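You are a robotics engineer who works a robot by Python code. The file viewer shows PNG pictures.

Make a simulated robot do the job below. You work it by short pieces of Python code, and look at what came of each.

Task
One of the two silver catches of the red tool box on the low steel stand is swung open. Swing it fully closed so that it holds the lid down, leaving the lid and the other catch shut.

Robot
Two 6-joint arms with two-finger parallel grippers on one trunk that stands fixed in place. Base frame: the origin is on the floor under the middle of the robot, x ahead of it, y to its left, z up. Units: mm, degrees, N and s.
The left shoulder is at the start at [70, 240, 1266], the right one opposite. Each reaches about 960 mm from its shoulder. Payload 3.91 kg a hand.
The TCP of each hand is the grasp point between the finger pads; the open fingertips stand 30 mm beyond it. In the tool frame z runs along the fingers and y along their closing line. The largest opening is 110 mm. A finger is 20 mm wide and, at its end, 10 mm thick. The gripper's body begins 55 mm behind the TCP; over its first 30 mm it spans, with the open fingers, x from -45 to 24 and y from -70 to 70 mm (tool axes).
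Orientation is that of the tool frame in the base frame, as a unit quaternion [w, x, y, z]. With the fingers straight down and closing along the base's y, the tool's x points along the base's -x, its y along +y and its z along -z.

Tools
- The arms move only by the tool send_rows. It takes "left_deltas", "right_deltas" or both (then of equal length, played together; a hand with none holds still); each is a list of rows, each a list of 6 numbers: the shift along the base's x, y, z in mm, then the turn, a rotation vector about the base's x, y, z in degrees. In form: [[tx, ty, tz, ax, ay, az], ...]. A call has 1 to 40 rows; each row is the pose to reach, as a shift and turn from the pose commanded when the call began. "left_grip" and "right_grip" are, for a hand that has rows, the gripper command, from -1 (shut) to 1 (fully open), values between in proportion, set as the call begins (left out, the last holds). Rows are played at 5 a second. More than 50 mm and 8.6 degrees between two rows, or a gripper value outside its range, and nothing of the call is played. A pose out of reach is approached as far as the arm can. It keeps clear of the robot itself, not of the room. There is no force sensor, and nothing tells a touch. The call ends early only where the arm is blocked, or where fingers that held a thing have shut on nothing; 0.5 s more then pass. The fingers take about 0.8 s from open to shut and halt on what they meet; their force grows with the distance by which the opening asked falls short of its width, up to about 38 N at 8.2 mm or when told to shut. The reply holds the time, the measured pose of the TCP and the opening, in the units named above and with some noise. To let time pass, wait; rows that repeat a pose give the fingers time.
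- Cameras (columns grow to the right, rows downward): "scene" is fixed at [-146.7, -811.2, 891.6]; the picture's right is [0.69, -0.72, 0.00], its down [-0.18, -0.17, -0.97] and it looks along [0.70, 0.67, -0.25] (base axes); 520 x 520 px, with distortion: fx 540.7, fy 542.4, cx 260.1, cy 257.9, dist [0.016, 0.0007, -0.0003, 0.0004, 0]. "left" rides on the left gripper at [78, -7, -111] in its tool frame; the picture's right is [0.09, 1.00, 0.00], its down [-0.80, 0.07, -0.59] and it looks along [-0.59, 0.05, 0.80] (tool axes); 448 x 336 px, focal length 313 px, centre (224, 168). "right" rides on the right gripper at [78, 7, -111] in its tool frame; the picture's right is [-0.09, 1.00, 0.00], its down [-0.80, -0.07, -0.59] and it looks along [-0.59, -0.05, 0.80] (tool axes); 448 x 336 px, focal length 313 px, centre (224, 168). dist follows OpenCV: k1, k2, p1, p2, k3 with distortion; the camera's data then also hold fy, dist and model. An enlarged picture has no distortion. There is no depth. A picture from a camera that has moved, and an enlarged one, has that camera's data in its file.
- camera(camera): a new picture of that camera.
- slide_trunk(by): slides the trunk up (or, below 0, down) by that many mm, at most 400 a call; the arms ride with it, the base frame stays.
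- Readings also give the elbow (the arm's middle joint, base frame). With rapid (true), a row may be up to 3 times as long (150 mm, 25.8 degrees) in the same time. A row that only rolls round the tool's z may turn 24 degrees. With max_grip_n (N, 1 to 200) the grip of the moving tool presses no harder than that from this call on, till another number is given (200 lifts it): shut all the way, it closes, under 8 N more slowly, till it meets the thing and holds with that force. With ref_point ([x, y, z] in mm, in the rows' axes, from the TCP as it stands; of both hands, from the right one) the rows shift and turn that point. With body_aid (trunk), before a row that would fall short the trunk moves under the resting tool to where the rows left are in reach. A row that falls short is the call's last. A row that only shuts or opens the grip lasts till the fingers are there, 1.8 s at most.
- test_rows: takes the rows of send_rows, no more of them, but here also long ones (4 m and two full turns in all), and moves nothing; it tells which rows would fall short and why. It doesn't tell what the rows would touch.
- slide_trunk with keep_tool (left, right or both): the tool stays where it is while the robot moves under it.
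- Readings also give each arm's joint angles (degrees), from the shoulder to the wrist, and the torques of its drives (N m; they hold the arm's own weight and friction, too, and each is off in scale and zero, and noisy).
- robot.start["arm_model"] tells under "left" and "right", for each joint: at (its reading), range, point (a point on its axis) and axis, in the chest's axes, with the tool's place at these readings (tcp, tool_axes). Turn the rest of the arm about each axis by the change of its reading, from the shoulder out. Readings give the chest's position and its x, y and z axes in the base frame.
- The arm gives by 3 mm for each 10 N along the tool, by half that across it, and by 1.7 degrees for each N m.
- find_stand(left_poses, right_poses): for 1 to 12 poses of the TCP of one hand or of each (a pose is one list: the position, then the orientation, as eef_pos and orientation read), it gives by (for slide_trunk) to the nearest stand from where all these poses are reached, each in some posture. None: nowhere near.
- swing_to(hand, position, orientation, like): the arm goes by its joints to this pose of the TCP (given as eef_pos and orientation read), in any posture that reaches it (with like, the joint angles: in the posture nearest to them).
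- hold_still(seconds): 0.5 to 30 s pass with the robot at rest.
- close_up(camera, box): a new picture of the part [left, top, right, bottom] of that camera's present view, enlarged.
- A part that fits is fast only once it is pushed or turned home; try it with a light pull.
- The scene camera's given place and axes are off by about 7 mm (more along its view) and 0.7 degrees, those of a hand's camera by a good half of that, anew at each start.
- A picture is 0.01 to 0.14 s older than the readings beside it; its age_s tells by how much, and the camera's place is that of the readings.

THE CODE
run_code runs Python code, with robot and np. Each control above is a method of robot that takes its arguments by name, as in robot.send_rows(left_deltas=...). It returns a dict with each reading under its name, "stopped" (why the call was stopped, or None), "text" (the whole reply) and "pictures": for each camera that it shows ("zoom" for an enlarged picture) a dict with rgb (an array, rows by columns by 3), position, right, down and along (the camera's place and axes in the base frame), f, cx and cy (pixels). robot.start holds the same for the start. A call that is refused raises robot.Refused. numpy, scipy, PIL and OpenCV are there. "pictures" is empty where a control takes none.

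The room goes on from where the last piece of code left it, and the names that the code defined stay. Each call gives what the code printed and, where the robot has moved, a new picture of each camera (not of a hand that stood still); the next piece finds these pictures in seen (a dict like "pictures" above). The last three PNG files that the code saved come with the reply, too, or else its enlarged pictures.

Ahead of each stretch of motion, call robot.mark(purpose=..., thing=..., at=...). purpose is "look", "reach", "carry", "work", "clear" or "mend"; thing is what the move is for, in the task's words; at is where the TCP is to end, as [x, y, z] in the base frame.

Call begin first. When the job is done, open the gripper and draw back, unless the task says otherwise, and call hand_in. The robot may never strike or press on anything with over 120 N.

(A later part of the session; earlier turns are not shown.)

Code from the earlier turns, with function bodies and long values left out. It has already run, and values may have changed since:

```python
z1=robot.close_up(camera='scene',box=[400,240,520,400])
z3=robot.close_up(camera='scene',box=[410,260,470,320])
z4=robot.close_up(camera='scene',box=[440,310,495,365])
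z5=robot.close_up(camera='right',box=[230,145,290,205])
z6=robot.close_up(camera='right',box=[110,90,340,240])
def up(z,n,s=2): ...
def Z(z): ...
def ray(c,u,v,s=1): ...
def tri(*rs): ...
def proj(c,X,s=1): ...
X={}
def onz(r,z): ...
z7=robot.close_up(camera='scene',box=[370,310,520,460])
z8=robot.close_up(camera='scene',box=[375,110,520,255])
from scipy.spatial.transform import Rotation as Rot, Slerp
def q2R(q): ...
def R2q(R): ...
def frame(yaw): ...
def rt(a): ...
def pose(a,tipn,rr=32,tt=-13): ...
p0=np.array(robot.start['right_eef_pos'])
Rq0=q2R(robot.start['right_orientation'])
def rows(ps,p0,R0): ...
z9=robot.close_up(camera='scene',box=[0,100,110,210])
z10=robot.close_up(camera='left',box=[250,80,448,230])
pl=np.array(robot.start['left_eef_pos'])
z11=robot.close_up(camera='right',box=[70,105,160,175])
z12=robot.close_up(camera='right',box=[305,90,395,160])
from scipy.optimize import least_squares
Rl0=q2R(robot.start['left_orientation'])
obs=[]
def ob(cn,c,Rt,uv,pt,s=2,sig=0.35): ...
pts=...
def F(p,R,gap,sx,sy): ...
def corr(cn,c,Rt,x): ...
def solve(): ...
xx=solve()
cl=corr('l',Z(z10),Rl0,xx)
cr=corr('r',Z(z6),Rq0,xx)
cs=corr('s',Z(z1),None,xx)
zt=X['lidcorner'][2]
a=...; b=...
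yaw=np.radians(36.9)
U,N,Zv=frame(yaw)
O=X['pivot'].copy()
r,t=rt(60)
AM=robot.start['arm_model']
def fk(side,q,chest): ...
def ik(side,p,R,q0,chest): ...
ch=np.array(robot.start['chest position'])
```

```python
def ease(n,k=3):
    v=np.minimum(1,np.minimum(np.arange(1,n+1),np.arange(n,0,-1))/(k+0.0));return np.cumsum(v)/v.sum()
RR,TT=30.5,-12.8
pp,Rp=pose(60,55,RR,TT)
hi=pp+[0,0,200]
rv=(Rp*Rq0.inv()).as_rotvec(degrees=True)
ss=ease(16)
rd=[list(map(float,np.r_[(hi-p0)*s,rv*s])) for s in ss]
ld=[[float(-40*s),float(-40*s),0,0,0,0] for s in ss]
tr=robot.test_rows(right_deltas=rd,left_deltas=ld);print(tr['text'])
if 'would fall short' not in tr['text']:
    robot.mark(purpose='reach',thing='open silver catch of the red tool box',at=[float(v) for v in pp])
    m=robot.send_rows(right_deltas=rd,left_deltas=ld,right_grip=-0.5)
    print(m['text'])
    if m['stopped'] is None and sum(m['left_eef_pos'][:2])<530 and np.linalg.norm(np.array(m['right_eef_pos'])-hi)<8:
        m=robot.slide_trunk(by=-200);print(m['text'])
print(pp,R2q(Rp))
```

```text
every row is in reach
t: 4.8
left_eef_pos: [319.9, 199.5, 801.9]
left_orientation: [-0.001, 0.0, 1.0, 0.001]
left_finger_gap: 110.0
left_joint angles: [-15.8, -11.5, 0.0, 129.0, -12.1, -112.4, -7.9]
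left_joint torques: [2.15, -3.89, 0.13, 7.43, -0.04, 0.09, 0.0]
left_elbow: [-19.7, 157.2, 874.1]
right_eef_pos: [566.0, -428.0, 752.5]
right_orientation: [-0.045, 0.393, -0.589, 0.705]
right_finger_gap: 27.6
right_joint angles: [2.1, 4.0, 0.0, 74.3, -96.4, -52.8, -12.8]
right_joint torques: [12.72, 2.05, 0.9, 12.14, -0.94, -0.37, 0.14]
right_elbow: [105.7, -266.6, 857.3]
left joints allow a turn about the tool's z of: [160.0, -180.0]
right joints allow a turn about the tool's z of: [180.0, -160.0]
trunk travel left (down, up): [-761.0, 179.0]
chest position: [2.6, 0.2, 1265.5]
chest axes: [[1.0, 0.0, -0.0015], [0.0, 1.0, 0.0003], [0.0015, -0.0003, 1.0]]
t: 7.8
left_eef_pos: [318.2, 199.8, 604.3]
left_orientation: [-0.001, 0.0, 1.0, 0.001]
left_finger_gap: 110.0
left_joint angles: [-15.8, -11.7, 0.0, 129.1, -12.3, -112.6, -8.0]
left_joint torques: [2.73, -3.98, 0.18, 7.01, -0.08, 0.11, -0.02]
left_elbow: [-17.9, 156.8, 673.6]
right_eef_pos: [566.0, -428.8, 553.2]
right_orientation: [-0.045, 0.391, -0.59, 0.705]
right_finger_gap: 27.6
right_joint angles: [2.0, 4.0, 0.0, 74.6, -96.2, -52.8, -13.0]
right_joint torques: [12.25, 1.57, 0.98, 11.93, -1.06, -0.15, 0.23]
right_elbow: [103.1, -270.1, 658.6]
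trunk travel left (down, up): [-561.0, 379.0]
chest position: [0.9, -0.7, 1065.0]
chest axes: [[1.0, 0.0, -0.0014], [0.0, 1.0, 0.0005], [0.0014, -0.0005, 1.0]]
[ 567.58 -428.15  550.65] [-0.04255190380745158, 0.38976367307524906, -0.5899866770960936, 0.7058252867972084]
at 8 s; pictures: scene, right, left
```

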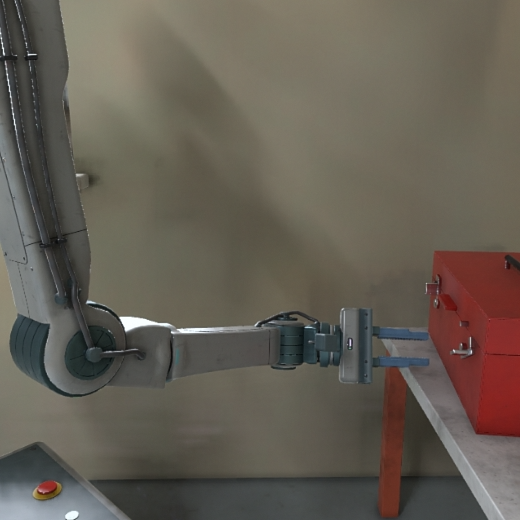

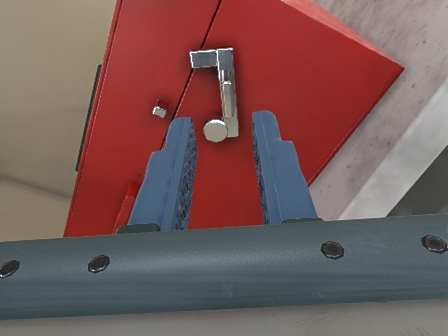

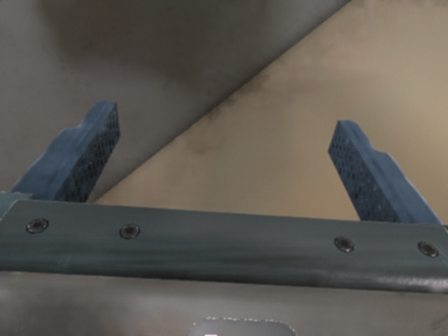

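```python
y1=robot.close_up(camera='right',box=[140,35,290,150])
y2=robot.close_up(camera='scene',box=[400,300,490,390])
y3=robot.close_up(camera='right',box=[320,20,448,116])
up(y1,'a.png',3);up(y2,'b.png');up(y3,'c.png')
print(y1.keys());print({a:b for a,b in Z(y1).items() if a!='rgb'});print({a:b for a,b in seen['right'].items() if a!='rgb'})
p1=np.array(m['right_eef_pos']);Rq1=q2R(m['right_orientation'])
c=corr('r',Z(y1),Rq1,xx)
for k in X: print(k,proj(c,X[k],3))
print(proj(corr('r',Z(y3),Rq1,xx),X['bottom'],2))
```

```text
dict_keys(['stopped', 'text', '2.92 times; it has an f, cx and cy of its own', 'pictures'])
{'position': array([ 441.7, -382.1,  588.2]), 'right': array([-0.34, -0.25, -0.91]), 'down': array([ 0.22,  0.92, -0.34]), 'along': array([ 0.92, -0.31, -0.25]), 'f': 915.3, 'cx': 250.3, 'cy': 388.6, 'age_s': 0.033}
{'position': array([ 441.7, -382.1,  588.2]), 'right': array([-0.34, -0.25, -0.91]), 'down': array([ 0.22,  0.92, -0.34]), 'along': array([ 0.92, -0.31, -0.25]), 'f': 313.3, 'cx': 224.0, 'cy': 168.0, 'age_s': 0.033}
lidcorner [ -24.13 -966.3 ]
seam [ 812.67 -501.95]
bottom [2314.24  317.87]
peg [185.17 698.18]
pivot [659.34 857.1 ]
tab_out_top [735.08 451.61]
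tab_out_bot [812.06 457.99]
tab_in_top [766.31 758.69]
hooktip [456.83 182.23]
hooktip_in [479.37 319.26]
armend_bot [821.72 155.29]
armstart_bot [878.19 908.68]
sill [ 3826.07 -4357.68]
[576.26 358.51]
at 8 s; pictures: a.png, b.png, c.png
```

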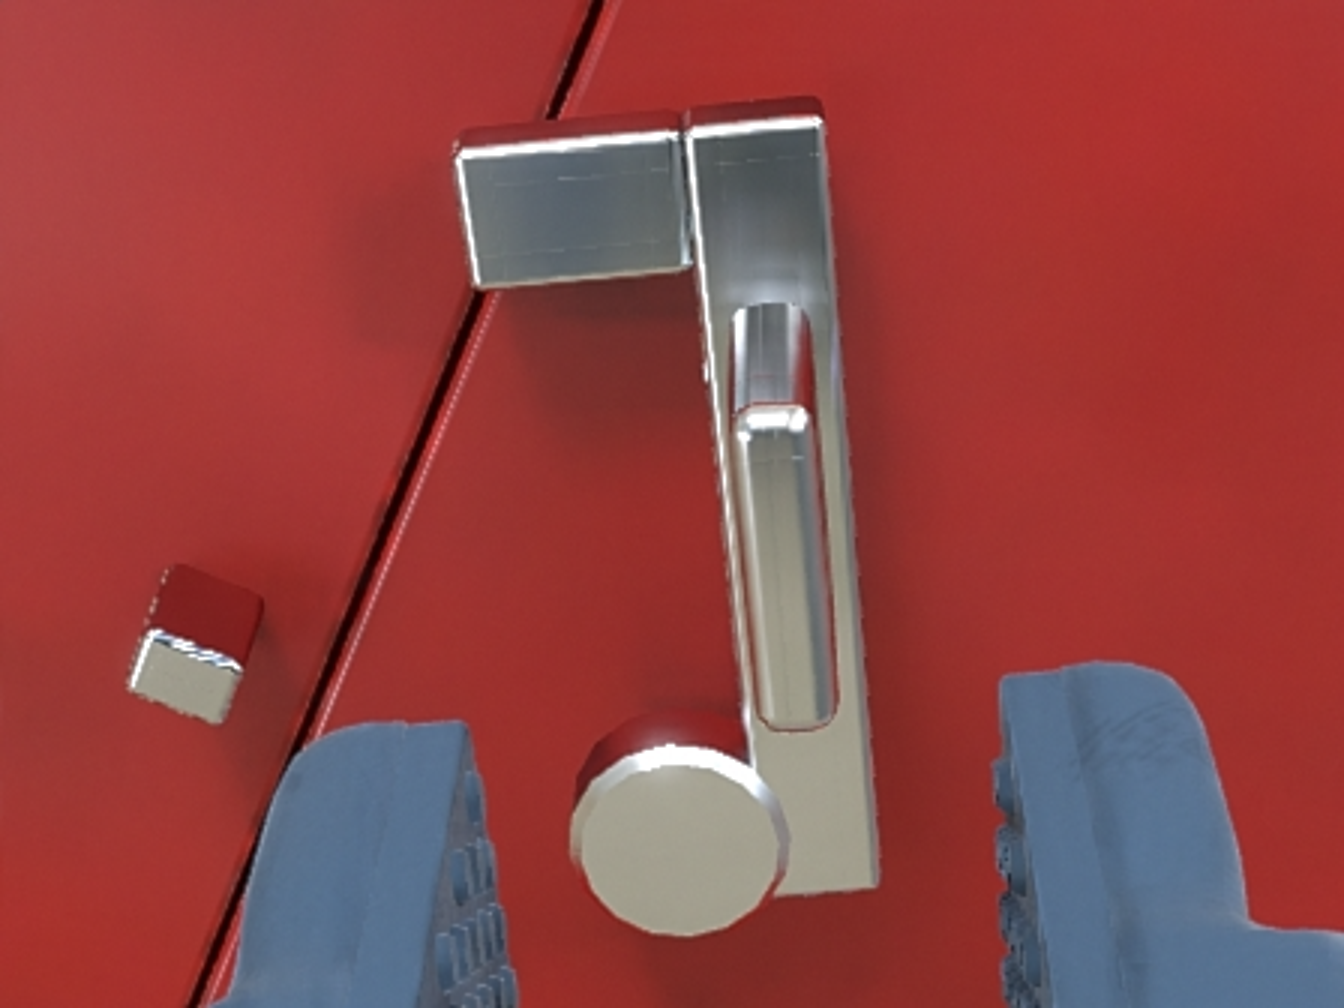

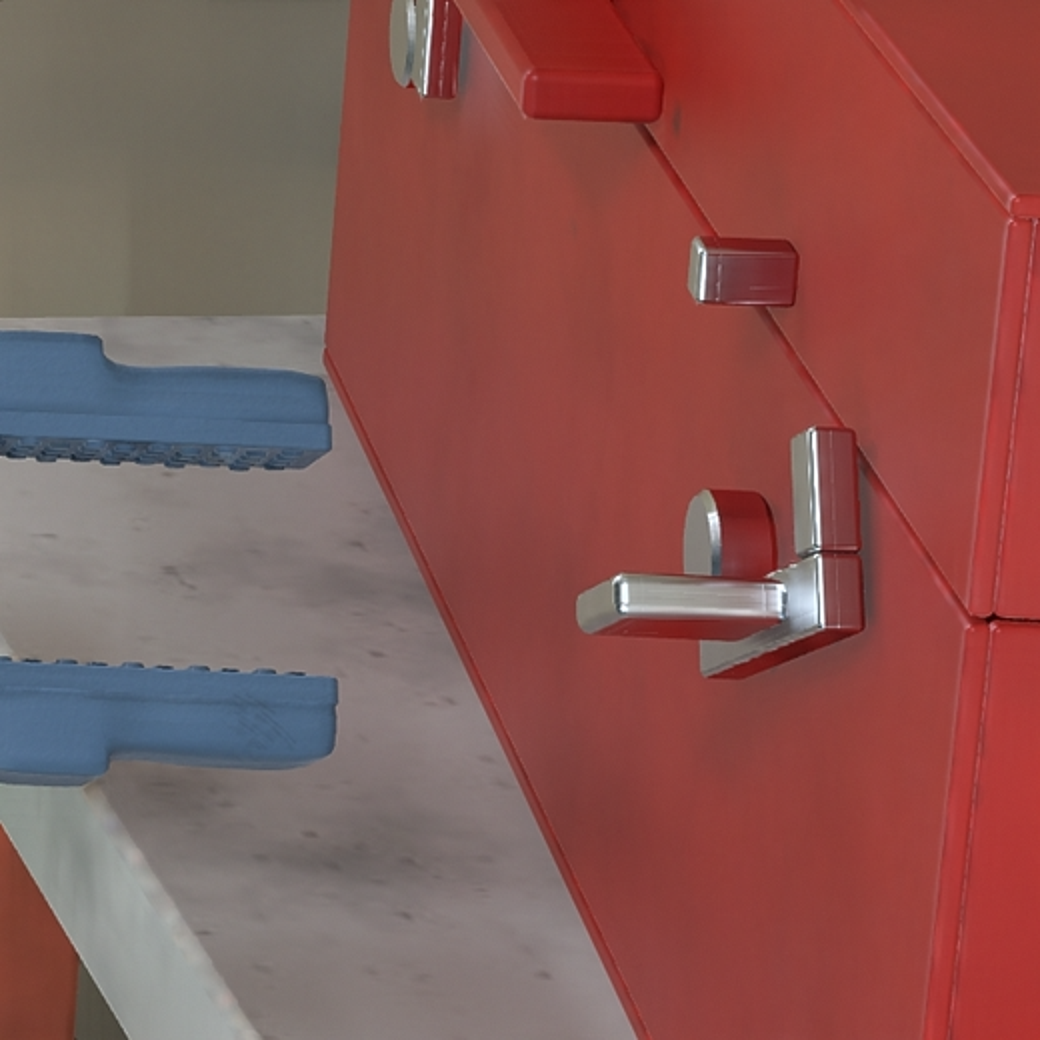

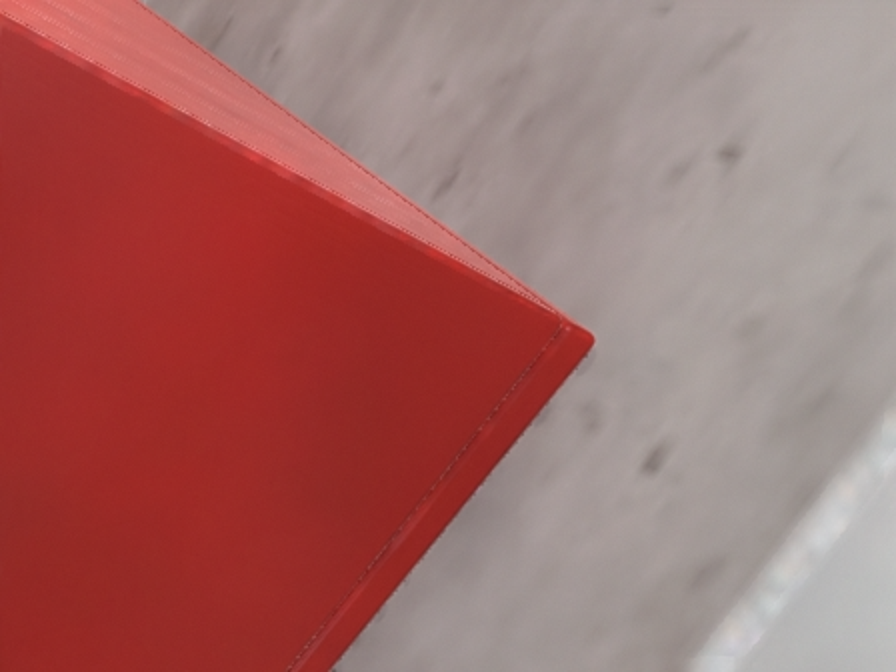

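```python
for k,uv in {'peg':(185,678),'pivot':(680,850),'tab_out_top':(738,420),'tab_out_bot':(808,417),'tab_in_top':(762,728),'hooktip':(458,153),'hooktip_in':(477,287),'armend_bot':(821,120),'armstart_bot':(877,886)}.items():
    ob('r',Z(y1),Rq1,uv,k,s=3,sig=0.6)
ob('r',Z(y3),Rq1,(596,340),'bottom',sig=0.6)
ob('r',Z(y1),Rq1,(467,720),F(p1,Rq1,27.6,1,-1),s=3,sig=0.7);ob('r',Z(y1),Rq1,(1001,675),F(p1,Rq1,27.6,1,1),s=3,sig=0.7)
ob('s',Z(y2),None,(331,447),F(p1,Rq1,27.6,1,-1));ob('s',Z(y2),None,(337,678),F(p1,Rq1,27.6,1,1))
xx=solve()
O=X['pivot'].copy()
for k,v in X.items(): d=v-O;print(k,np.array([d@U,d@N,d[2]]),np.array([d@r,d@t]))
d=X['armend_bot']-X['armstart_bot'];print('angle',np.degrees(np.arctan2(-d@U,d[2])))
tip=p1+Rq1.apply([0,0,30])-O;print('tip',tip@r,tip@t,tip@N)
print(rows([pose(60,7.5,RR,TT)],p1,Rq1))
```

```text
cost 21.17243640775999 [-1.71  7.43 -0.19  0.16 -0.03  0.18 -0.68  2.52  3.74  0.17  0.2   0.39
 -0.18 -0.87 -0.55  0.02 -0.02  0.04 -0.39  1.   -0.47] max res 1.6763895423911677
armend_bot [ 599.3  -512.31  559.22] [0.66 0.45 0.36]
armstart_bot [ 641.66 -480.4   528.73] [0.92 0.46 0.47]
bottom [ 577.81 -539.38  449.88] [0.79 0.53 0.6 ]
hooktip [ 609.26 -504.78  581.3 ] [0.65 0.44 0.34]
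hooktip_in [ 615.75 -499.85  576.65] [0.68 0.44 0.35]
lidcorner [ 576.44 -538.59  629.57] [0.86 0.43 0.69]
peg [ 641.02 -474.65  586.35] [0.76 0.44 0.36]
pivot [ 643.9  -477.62  545.69] [0.89 0.45 0.43]
seam [ 577.26 -539.07  575.46] [0.93 0.48 0.76]
sill [417.93 280.98 750.14] [1.98 1.72 2.1 ]
tab_in_top [ 613.18 -474.7   548.1 ] [0.75 0.44 0.39]
tab_out_bot [ 596.05 -487.86  554.8 ] [0.66 0.45 0.36]
tab_out_top [ 597.68 -486.55  559.04] [0.65 0.44 0.35]
lidcorner [-90.56  -8.26  83.88] [120.36  27.36]
seam [-90.19  -9.13  29.77] [ 92.99 -19.32]
bottom [-89.94  -9.71 -95.81] [  29.99 -127.94]
peg [-0.52  4.1  40.66] [20.78 34.95]
pivot [0. 0. 0.] [0. 0.]
tab_out_top [-42.33  20.61  13.35] [43.33 -9.6 ]
tab_out_bot [-44.41  20.54   9.11] [ 43.02 -14.32]
tab_in_top [-22.81  20.78   2.41] [20.96 -9.32]
hooktip [-44.01  -0.93  35.61] [55.92  8.84]
hooktip_in [-35.86  -0.88  30.96] [46.53  8.88]
armend_bot [-56.5   -0.97  13.53] [ 55.69 -16.54]
armstart_bot [ -3.46  -0.88 -16.96] [ -5.48 -16.42]
sill [274.77 742.31 204.45] [-135.73  314.44]
angle 60.110933539897786
tip 32.16105625824488 -9.966167720873589 55.811394955199724
[[29.143543611288578, -38.530931160330795, -3.342627077135944, -0.1601833006602567, 0.0285878526586522, -0.28501604467691916]]
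at 8 s; pictures: none, as the robot has not moved
```

```python
O=X['pivot']-0.4*U+0.5*Zv;RR,TT=31.5,-12.2
robot.mark(purpose='reach',thing='tab of the open silver catch',at=[float(v) for v in pose(60,7.5,RR,TT)[0]])
d=np.array(rows([pose(60,7.5,RR,TT)],p1,Rq1)[0])
m=robot.send_rows(right_deltas=[list(map(float,d*s)) for s in ease(6)])
print(m['text'])
def state(m,a):
    p=np.array(m['right_eef_pos']);R=q2R(m['right_orientation']);r,t=rt(a)
    tip=p+R.apply([0,0,30])-O;x=R.apply([1,0,0])
    print('tip r,t,n',np.array([tip@r,tip@t,tip@N]),'roll',np.degrees(np.arctan2(-x@U,x[2])));return p,R
p2,Rq2=state(m,60)
y4=robot.close_up(camera='right',box=[150,60,300,210])
y5=robot.close_up(camera='scene',box=[425,315,495,385])
up(y4,'a.png');up(y5,'b.png')
```

```text
t: 9.5
left_eef_pos: [317.6, 199.3, 603.4]
left_orientation: [-0.001, 0.0, 1.0, 0.001]
left_finger_gap: 110.0
left_joint angles: [-15.8, -11.7, 0.0, 129.1, -12.3, -112.5, -8.0]
left_joint torques: [2.39, -3.47, 0.26, 7.22, -0.02, -0.01, 0.03]
left_elbow: [-17.9, 156.8, 673.6]
right_eef_pos: [593.5, -468.0, 551.1]
right_orientation: [-0.043, 0.387, -0.589, 0.708]
right_finger_gap: 27.6
right_joint angles: [6.8, 7.6, 0.0, 67.7, -95.1, -52.0, -10.0]
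right_joint torques: [15.88, 3.5, 0.56, 11.92, -0.85, -0.35, 0.22]
right_elbow: [137.5, -294.2, 665.6]
right joints allow a turn about the tool's z of: [180.0, -160.0]
trunk travel left (down, up): [-561.0, 379.0]
chest position: [1.1, -0.8, 1065.0]
chest axes: [[1.0, 0.0, -0.0016], [0.0, 1.0, 0.0006], [0.0016, -0.0006, 1.0]]
tip r,t,n [ 32.16 -12.68   7.95] roll 60.16908170377833
at 10 s; pictures: scene, right, a.png, b.png
```

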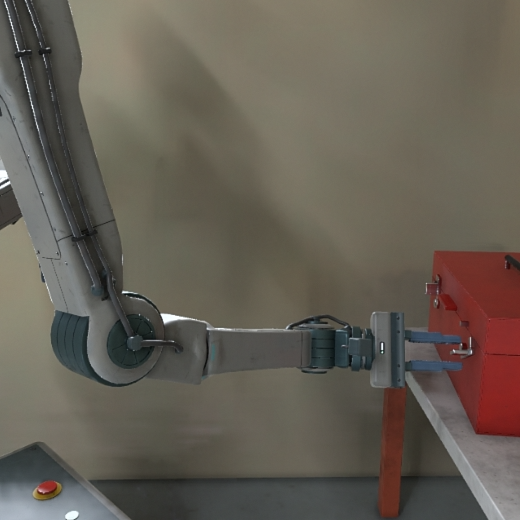

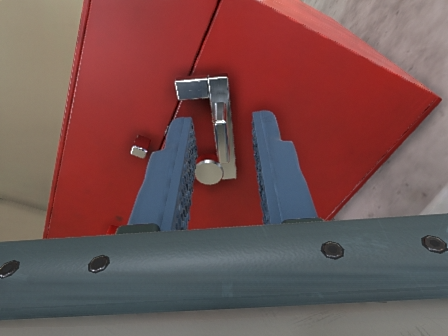

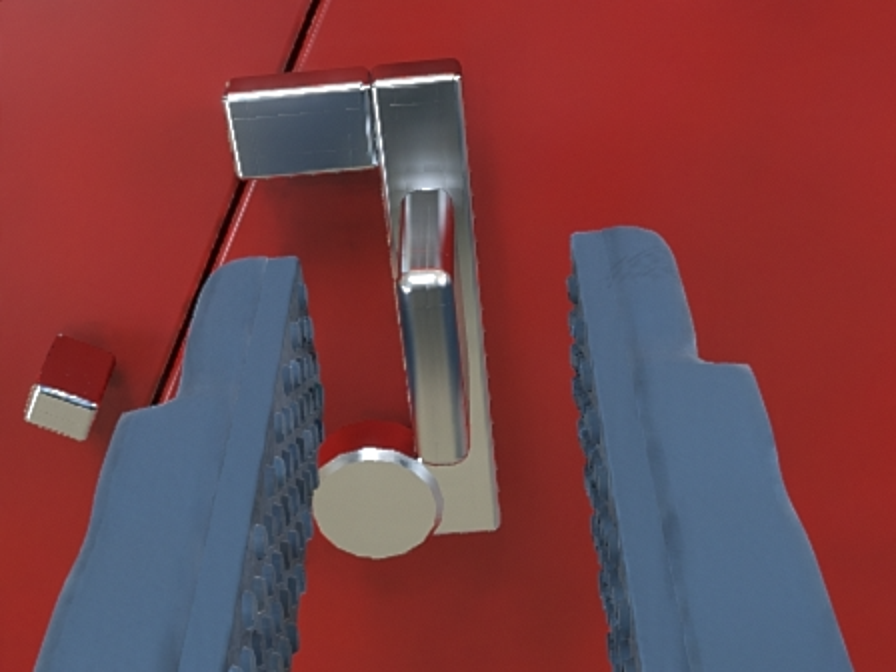

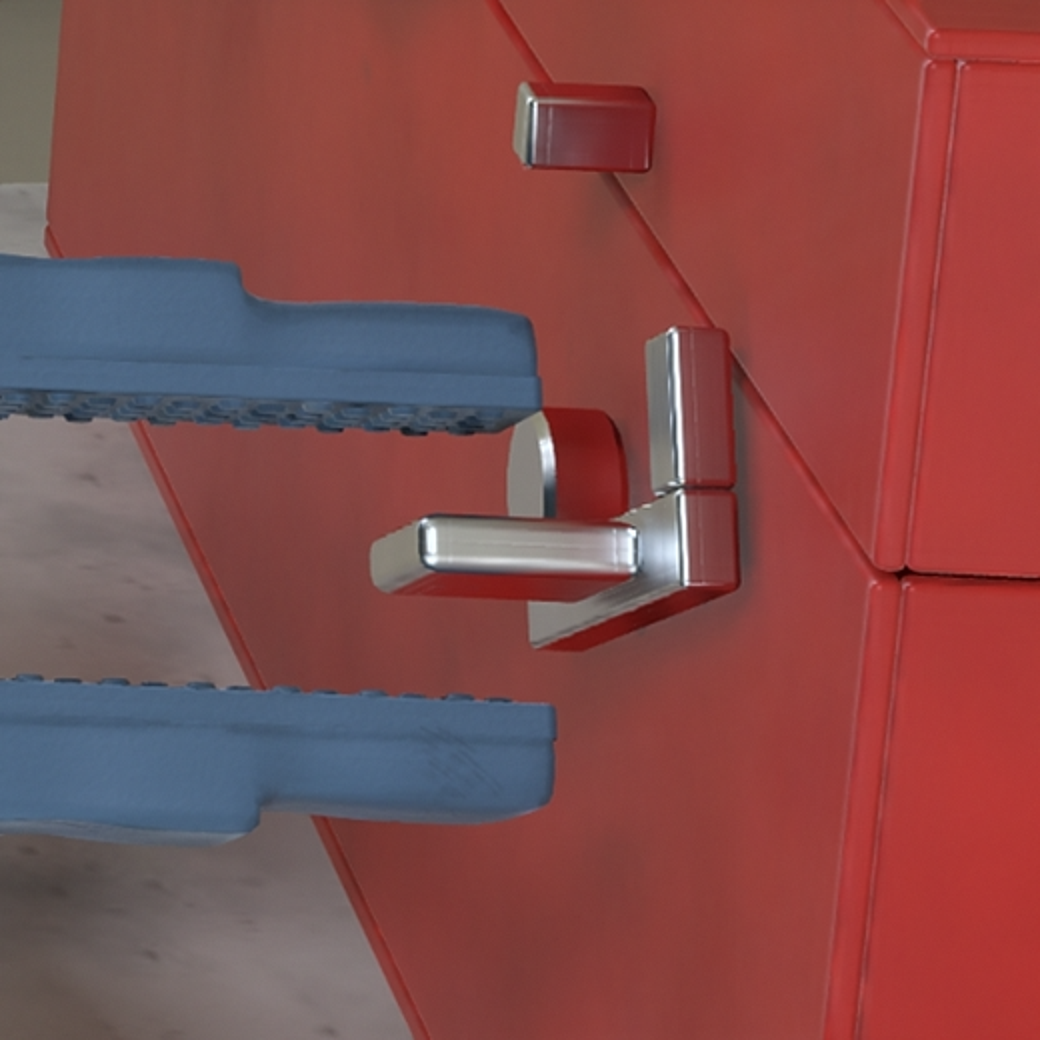

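```python
robot.mark(purpose='work',thing='open silver catch of the red tool box',at=[float(v) for v in pose(0,7.5,RR,TT)[0]])
m=robot.send_rows(right_deltas=[[0]*6],right_grip=-1,max_grip_n=15)
print(m['stopped'],m['right_finger_gap'],m['right_joint torques'])
p3,Rq3=state(m,60)
if m['stopped'] is None and 1.5<m['right_finger_gap']<9:
    pc=(p2+p3)/2
    m=robot.send_rows(right_deltas=[list(map(float,np.r_[0,0,0,N*60.3*s])) for s in ease(14)],ref_point=[float(v) for v in O-pc])
    print(m['text'])
    p4,Rq4=state(m,0)
y6=robot.close_up(camera='right',box=[150,60,300,210])
y7=robot.close_up(camera='scene',box=[425,295,495,365])
up(y6,'a.png');up(y7,'b.png')
```

```text
None 6.1 [12.31, 3.72, 0.51, 10.96, -0.63, -0.67, 0.18]
tip r,t,n [ 31.86 -12.05   7.97] roll 59.988631098275185
t: 14.6
left_eef_pos: [317.9, 199.0, 603.3]
left_orientation: [-0.001, 0.0, 1.0, 0.001]
left_finger_gap: 110.0
left_joint angles: [-15.8, -11.7, 0.0, 129.1, -12.3, -112.5, -8.0]
left_joint torques: [2.36, -4.09, 0.19, 7.59, -0.01, 0.02, 0.01]
left_elbow: [-17.9, 156.8, 673.6]
right_eef_pos: [611.0, -453.9, 576.8]
right_orientation: [0.315, 0.634, -0.314, 0.633]
right_finger_gap: 5.8
right_joint angles: [7.9, 6.5, 0.0, 71.2, -92.2, -51.6, -76.2]
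right_joint torques: [18.32, 3.88, 0.55, 16.68, -1.76, -0.76, -0.3]
right_elbow: [145.9, -288.2, 667.0]
right joints allow a turn about the tool's z of: [240.0, -90.0]
trunk travel left (down, up): [-561.0, 379.0]
chest position: [3.0, -1.2, 1064.8]
chest axes: [[1.0, -0.0001, -0.0025], [0.0001, 1.0, 0.0011], [0.0025, -0.0011, 1.0]]
tip r,t,n [ 30.59 -11.51   8.72] roll -0.10876956774182396
at 15 s; pictures: scene, right, a.png, b.png
```

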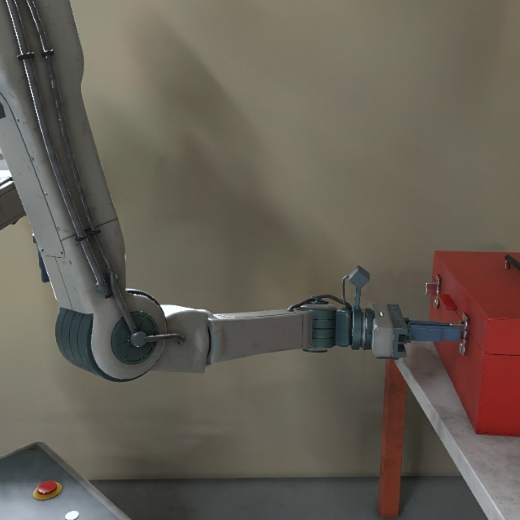

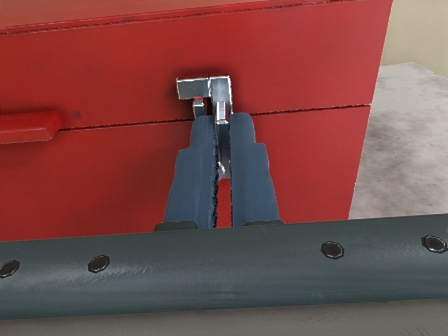

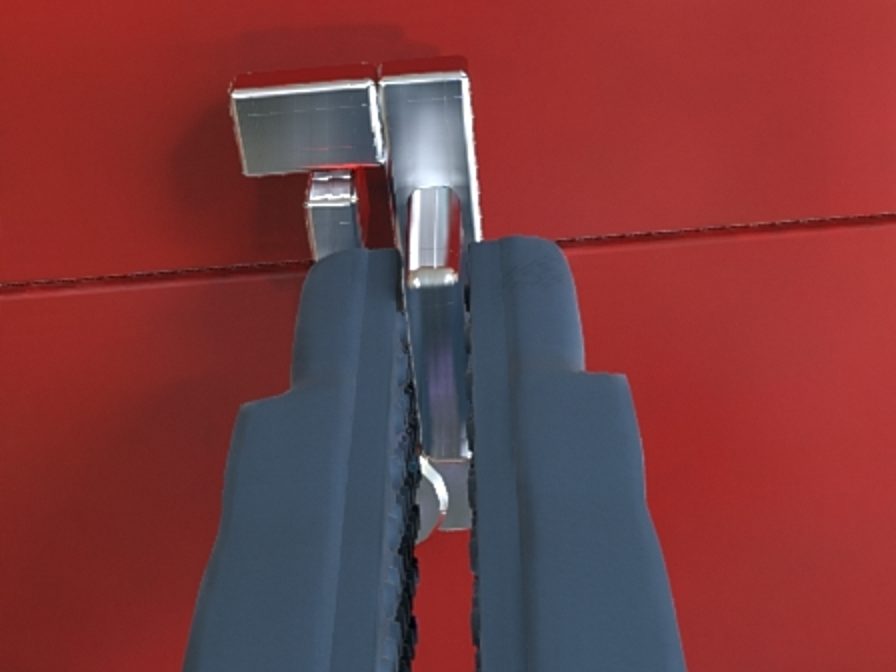

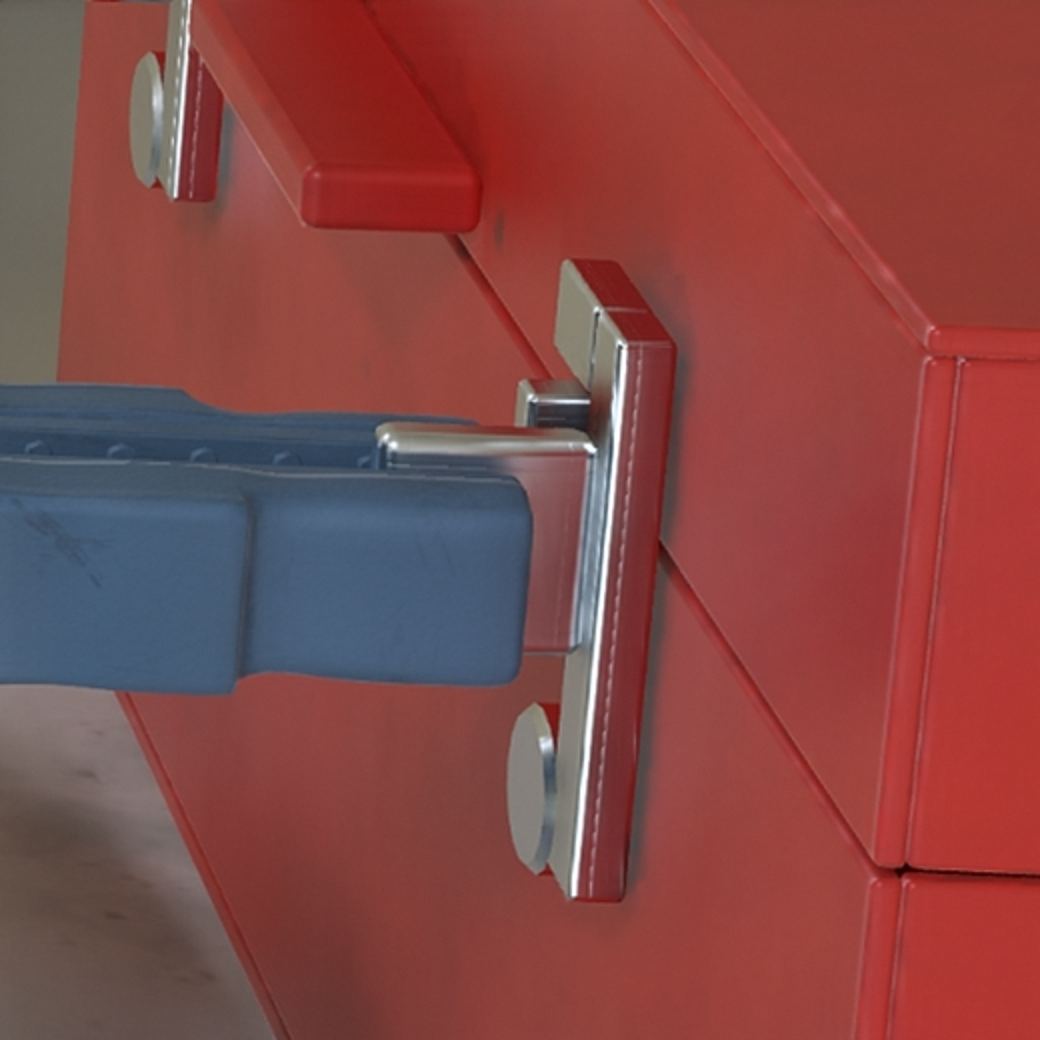

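```python
def onn(rr,n):
    p,d=rr;P=p+d*((O-p)@N+n)/(d@N)-O;return np.array([P@U,P[2]])
def ang(a,b): d=a-b;return np.degrees(np.arctan2(-d[0],d[1]))
c=corr('s',Z(y7),None,xx);a,b=onn(ray(c,622,343,2),-1),onn(ray(c,573,897,2),-1);print('this',a,b,ang(a,b))
c=corr('s',Z(z3),None,xx);a,b=onn(ray(c,500,312,2),-1),onn(ray(c,460,833,2),-1);print('other',a,b,ang(a,b))
c=corr('r',Z(y6),Rq4,xx)
s1,s2=onn(ray(c,0,289,2),-9),onn(ray(c,895,216,2),-9);print('seam',ang(s1,s2)-90)
a,b=onn(ray(c,232,94,2),-1),onn(ray(c,466,75,2),-1);print('hook top',a,b,ang(a,b)-90)
print('peg',onn(ray(c,306,205,2),4),onn(ray(c,357,201,2),4),'hook in',onn(ray(c,245,175,2),-1),onn(ray(c,384,163,2),-1))
```

```text
this [-15.75  54.72] [-17.43  -5.88] -1.593433101882464
other [204.28  54.65] [202.96  -5.59] -1.2618861624561504
seam -179.98875585423554
hook top [ 7.51 53.7 ] [-17.89  53.49] -179.5362323260633
peg [ 0.72 42.37] [-4.93 42.33] hook in [ 7.76 44.31] [-7.95 44.32]
at 15 s; pictures: none, as the robot has not moved
```

```python
robot.mark(purpose='clear',thing='closed silver catch of the red tool box',at=[float(v) for v in p4+110*N])
m=robot.send_rows(right_deltas=[[0]*6],right_grip=-0.4)
print(m['stopped'],m['right_finger_gap'])
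if m['right_finger_gap']>20:
    m=robot.send_rows(right_deltas=[list(map(float,np.r_[N*110*s,0,0,0])) for s in ease(8)],right_grip=1)
    print(m['text'])
y8=robot.close_up(camera='scene',box=[425,295,495,365])
y9=robot.close_up(camera='scene',box=[400,240,520,400])
y10=robot.close_up(camera='right',box=[160,0,290,100])
up(y8,'a.png');up(y9,'b.png');up(y10,'c.png')
```

```text
None 32.9
t: 17.7
left_eef_pos: [317.6, 199.5, 603.2]
left_orientation: [-0.001, 0.0, 1.0, 0.001]
left_finger_gap: 110.0
left_joint angles: [-15.8, -11.7, 0.0, 129.0, -12.3, -112.5, -8.0]
left_joint torques: [2.52, -3.07, 0.24, 7.56, -0.02, 0.0, 0.04]
left_elbow: [-17.9, 156.8, 673.6]
right_eef_pos: [545.3, -364.7, 577.5]
right_orientation: [0.318, 0.634, -0.313, 0.632]
right_finger_gap: 110.0
right_joint angles: [-1.7, -3.1, 0.0, 82.4, -100.1, -53.9, -78.8]
right_joint torques: [10.68, -0.57, 0.71, 12.59, -1.02, -0.28, 0.24]
right_elbow: [76.7, -219.9, 653.8]
right joints allow a turn about the tool's z of: [250.0, -90.0]
trunk travel left (down, up): [-561.0, 379.0]
chest position: [2.0, 0.1, 1065.1]
chest axes: [[1.0, 0.0, -0.0014], [0.0, 1.0, 0.0003], [0.0014, -0.0003, 1.0]]
at 18 s; pictures: scene, right, a.png, b.png, c.png
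```

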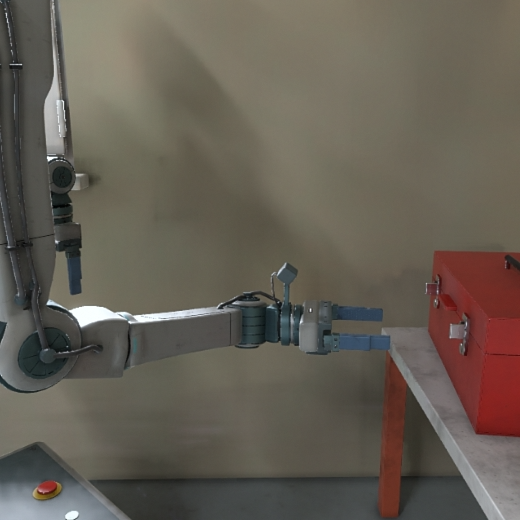

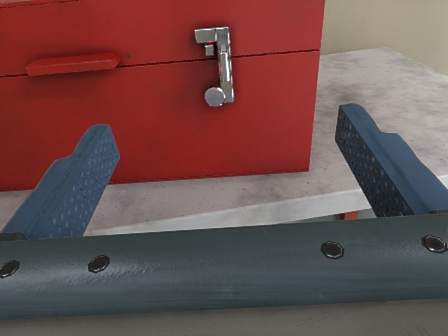

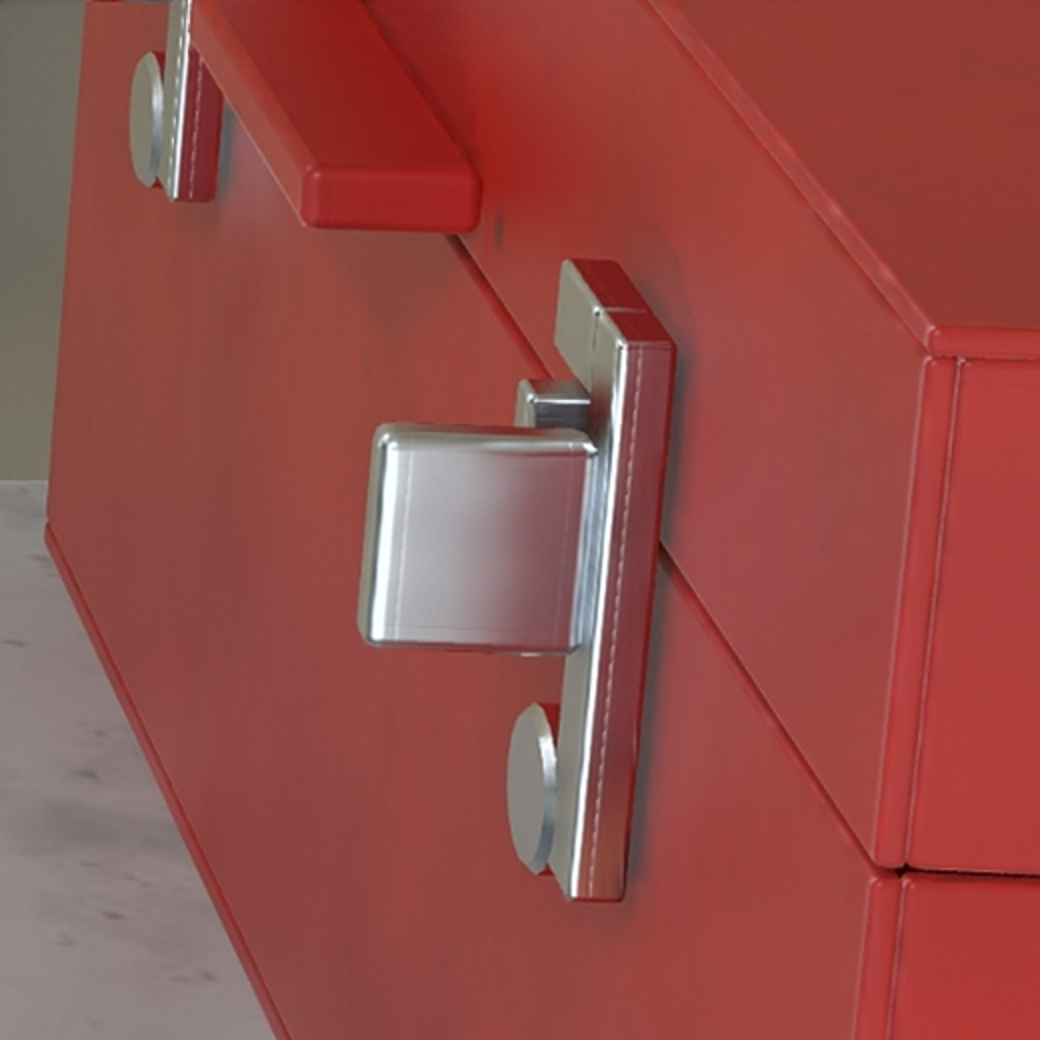

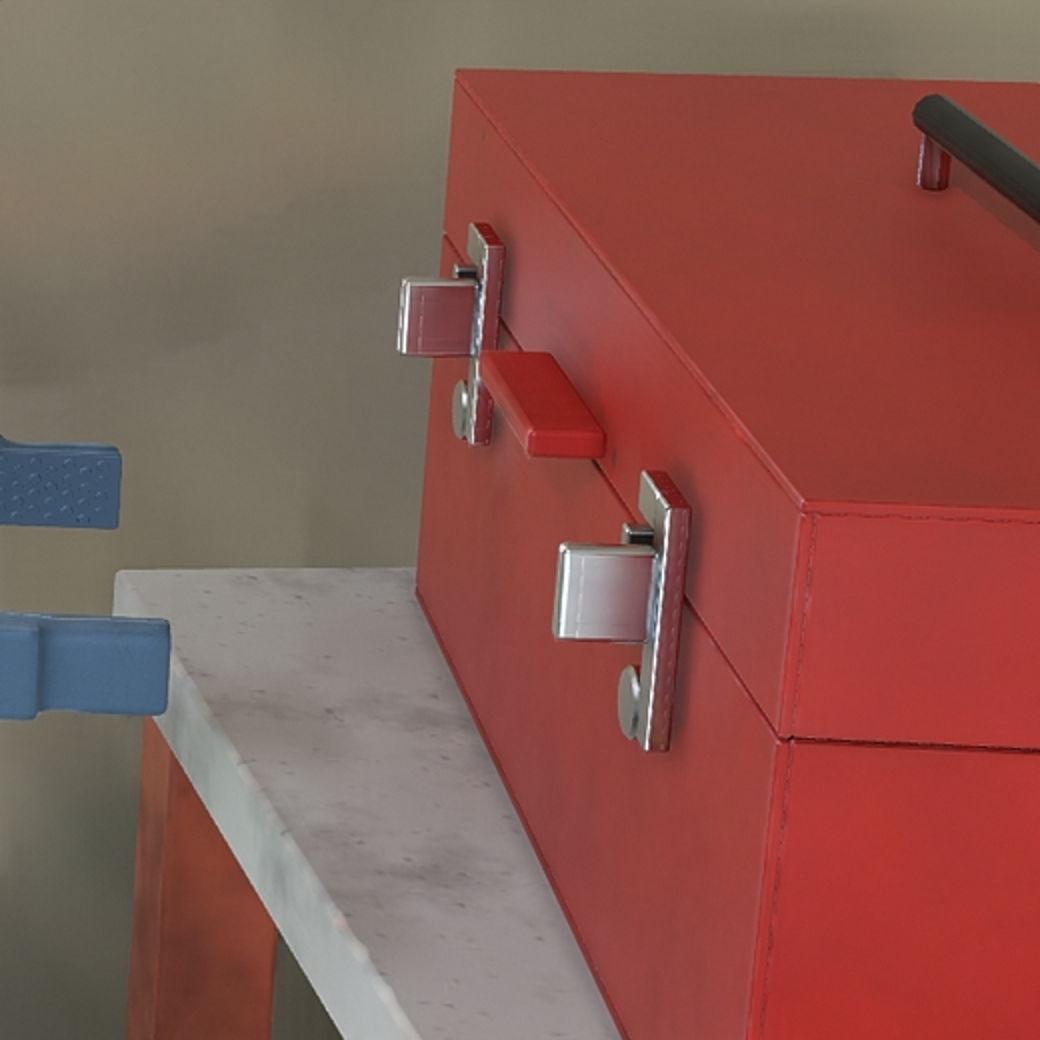

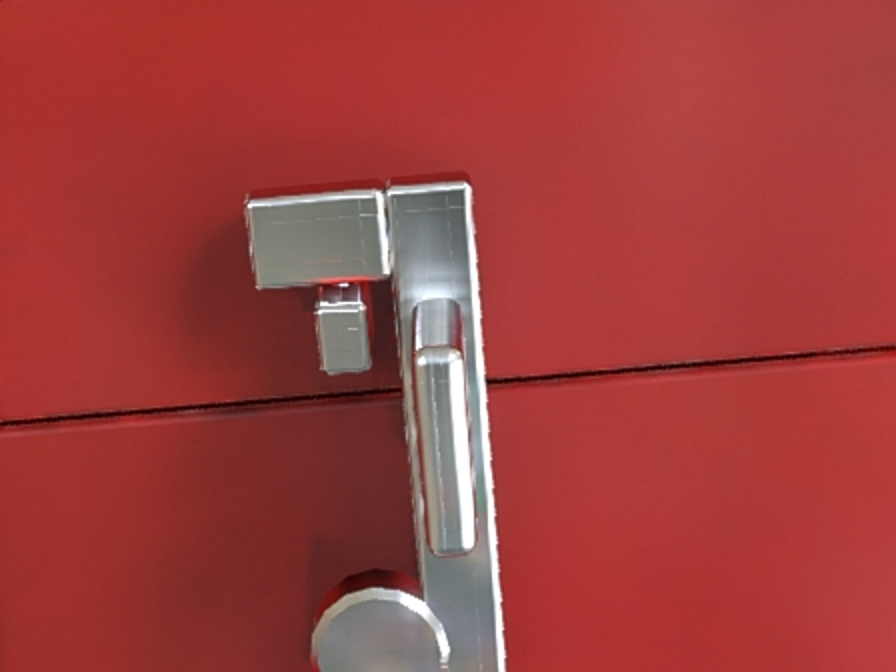

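Request:
hand_in()

```text
Handed in.
```

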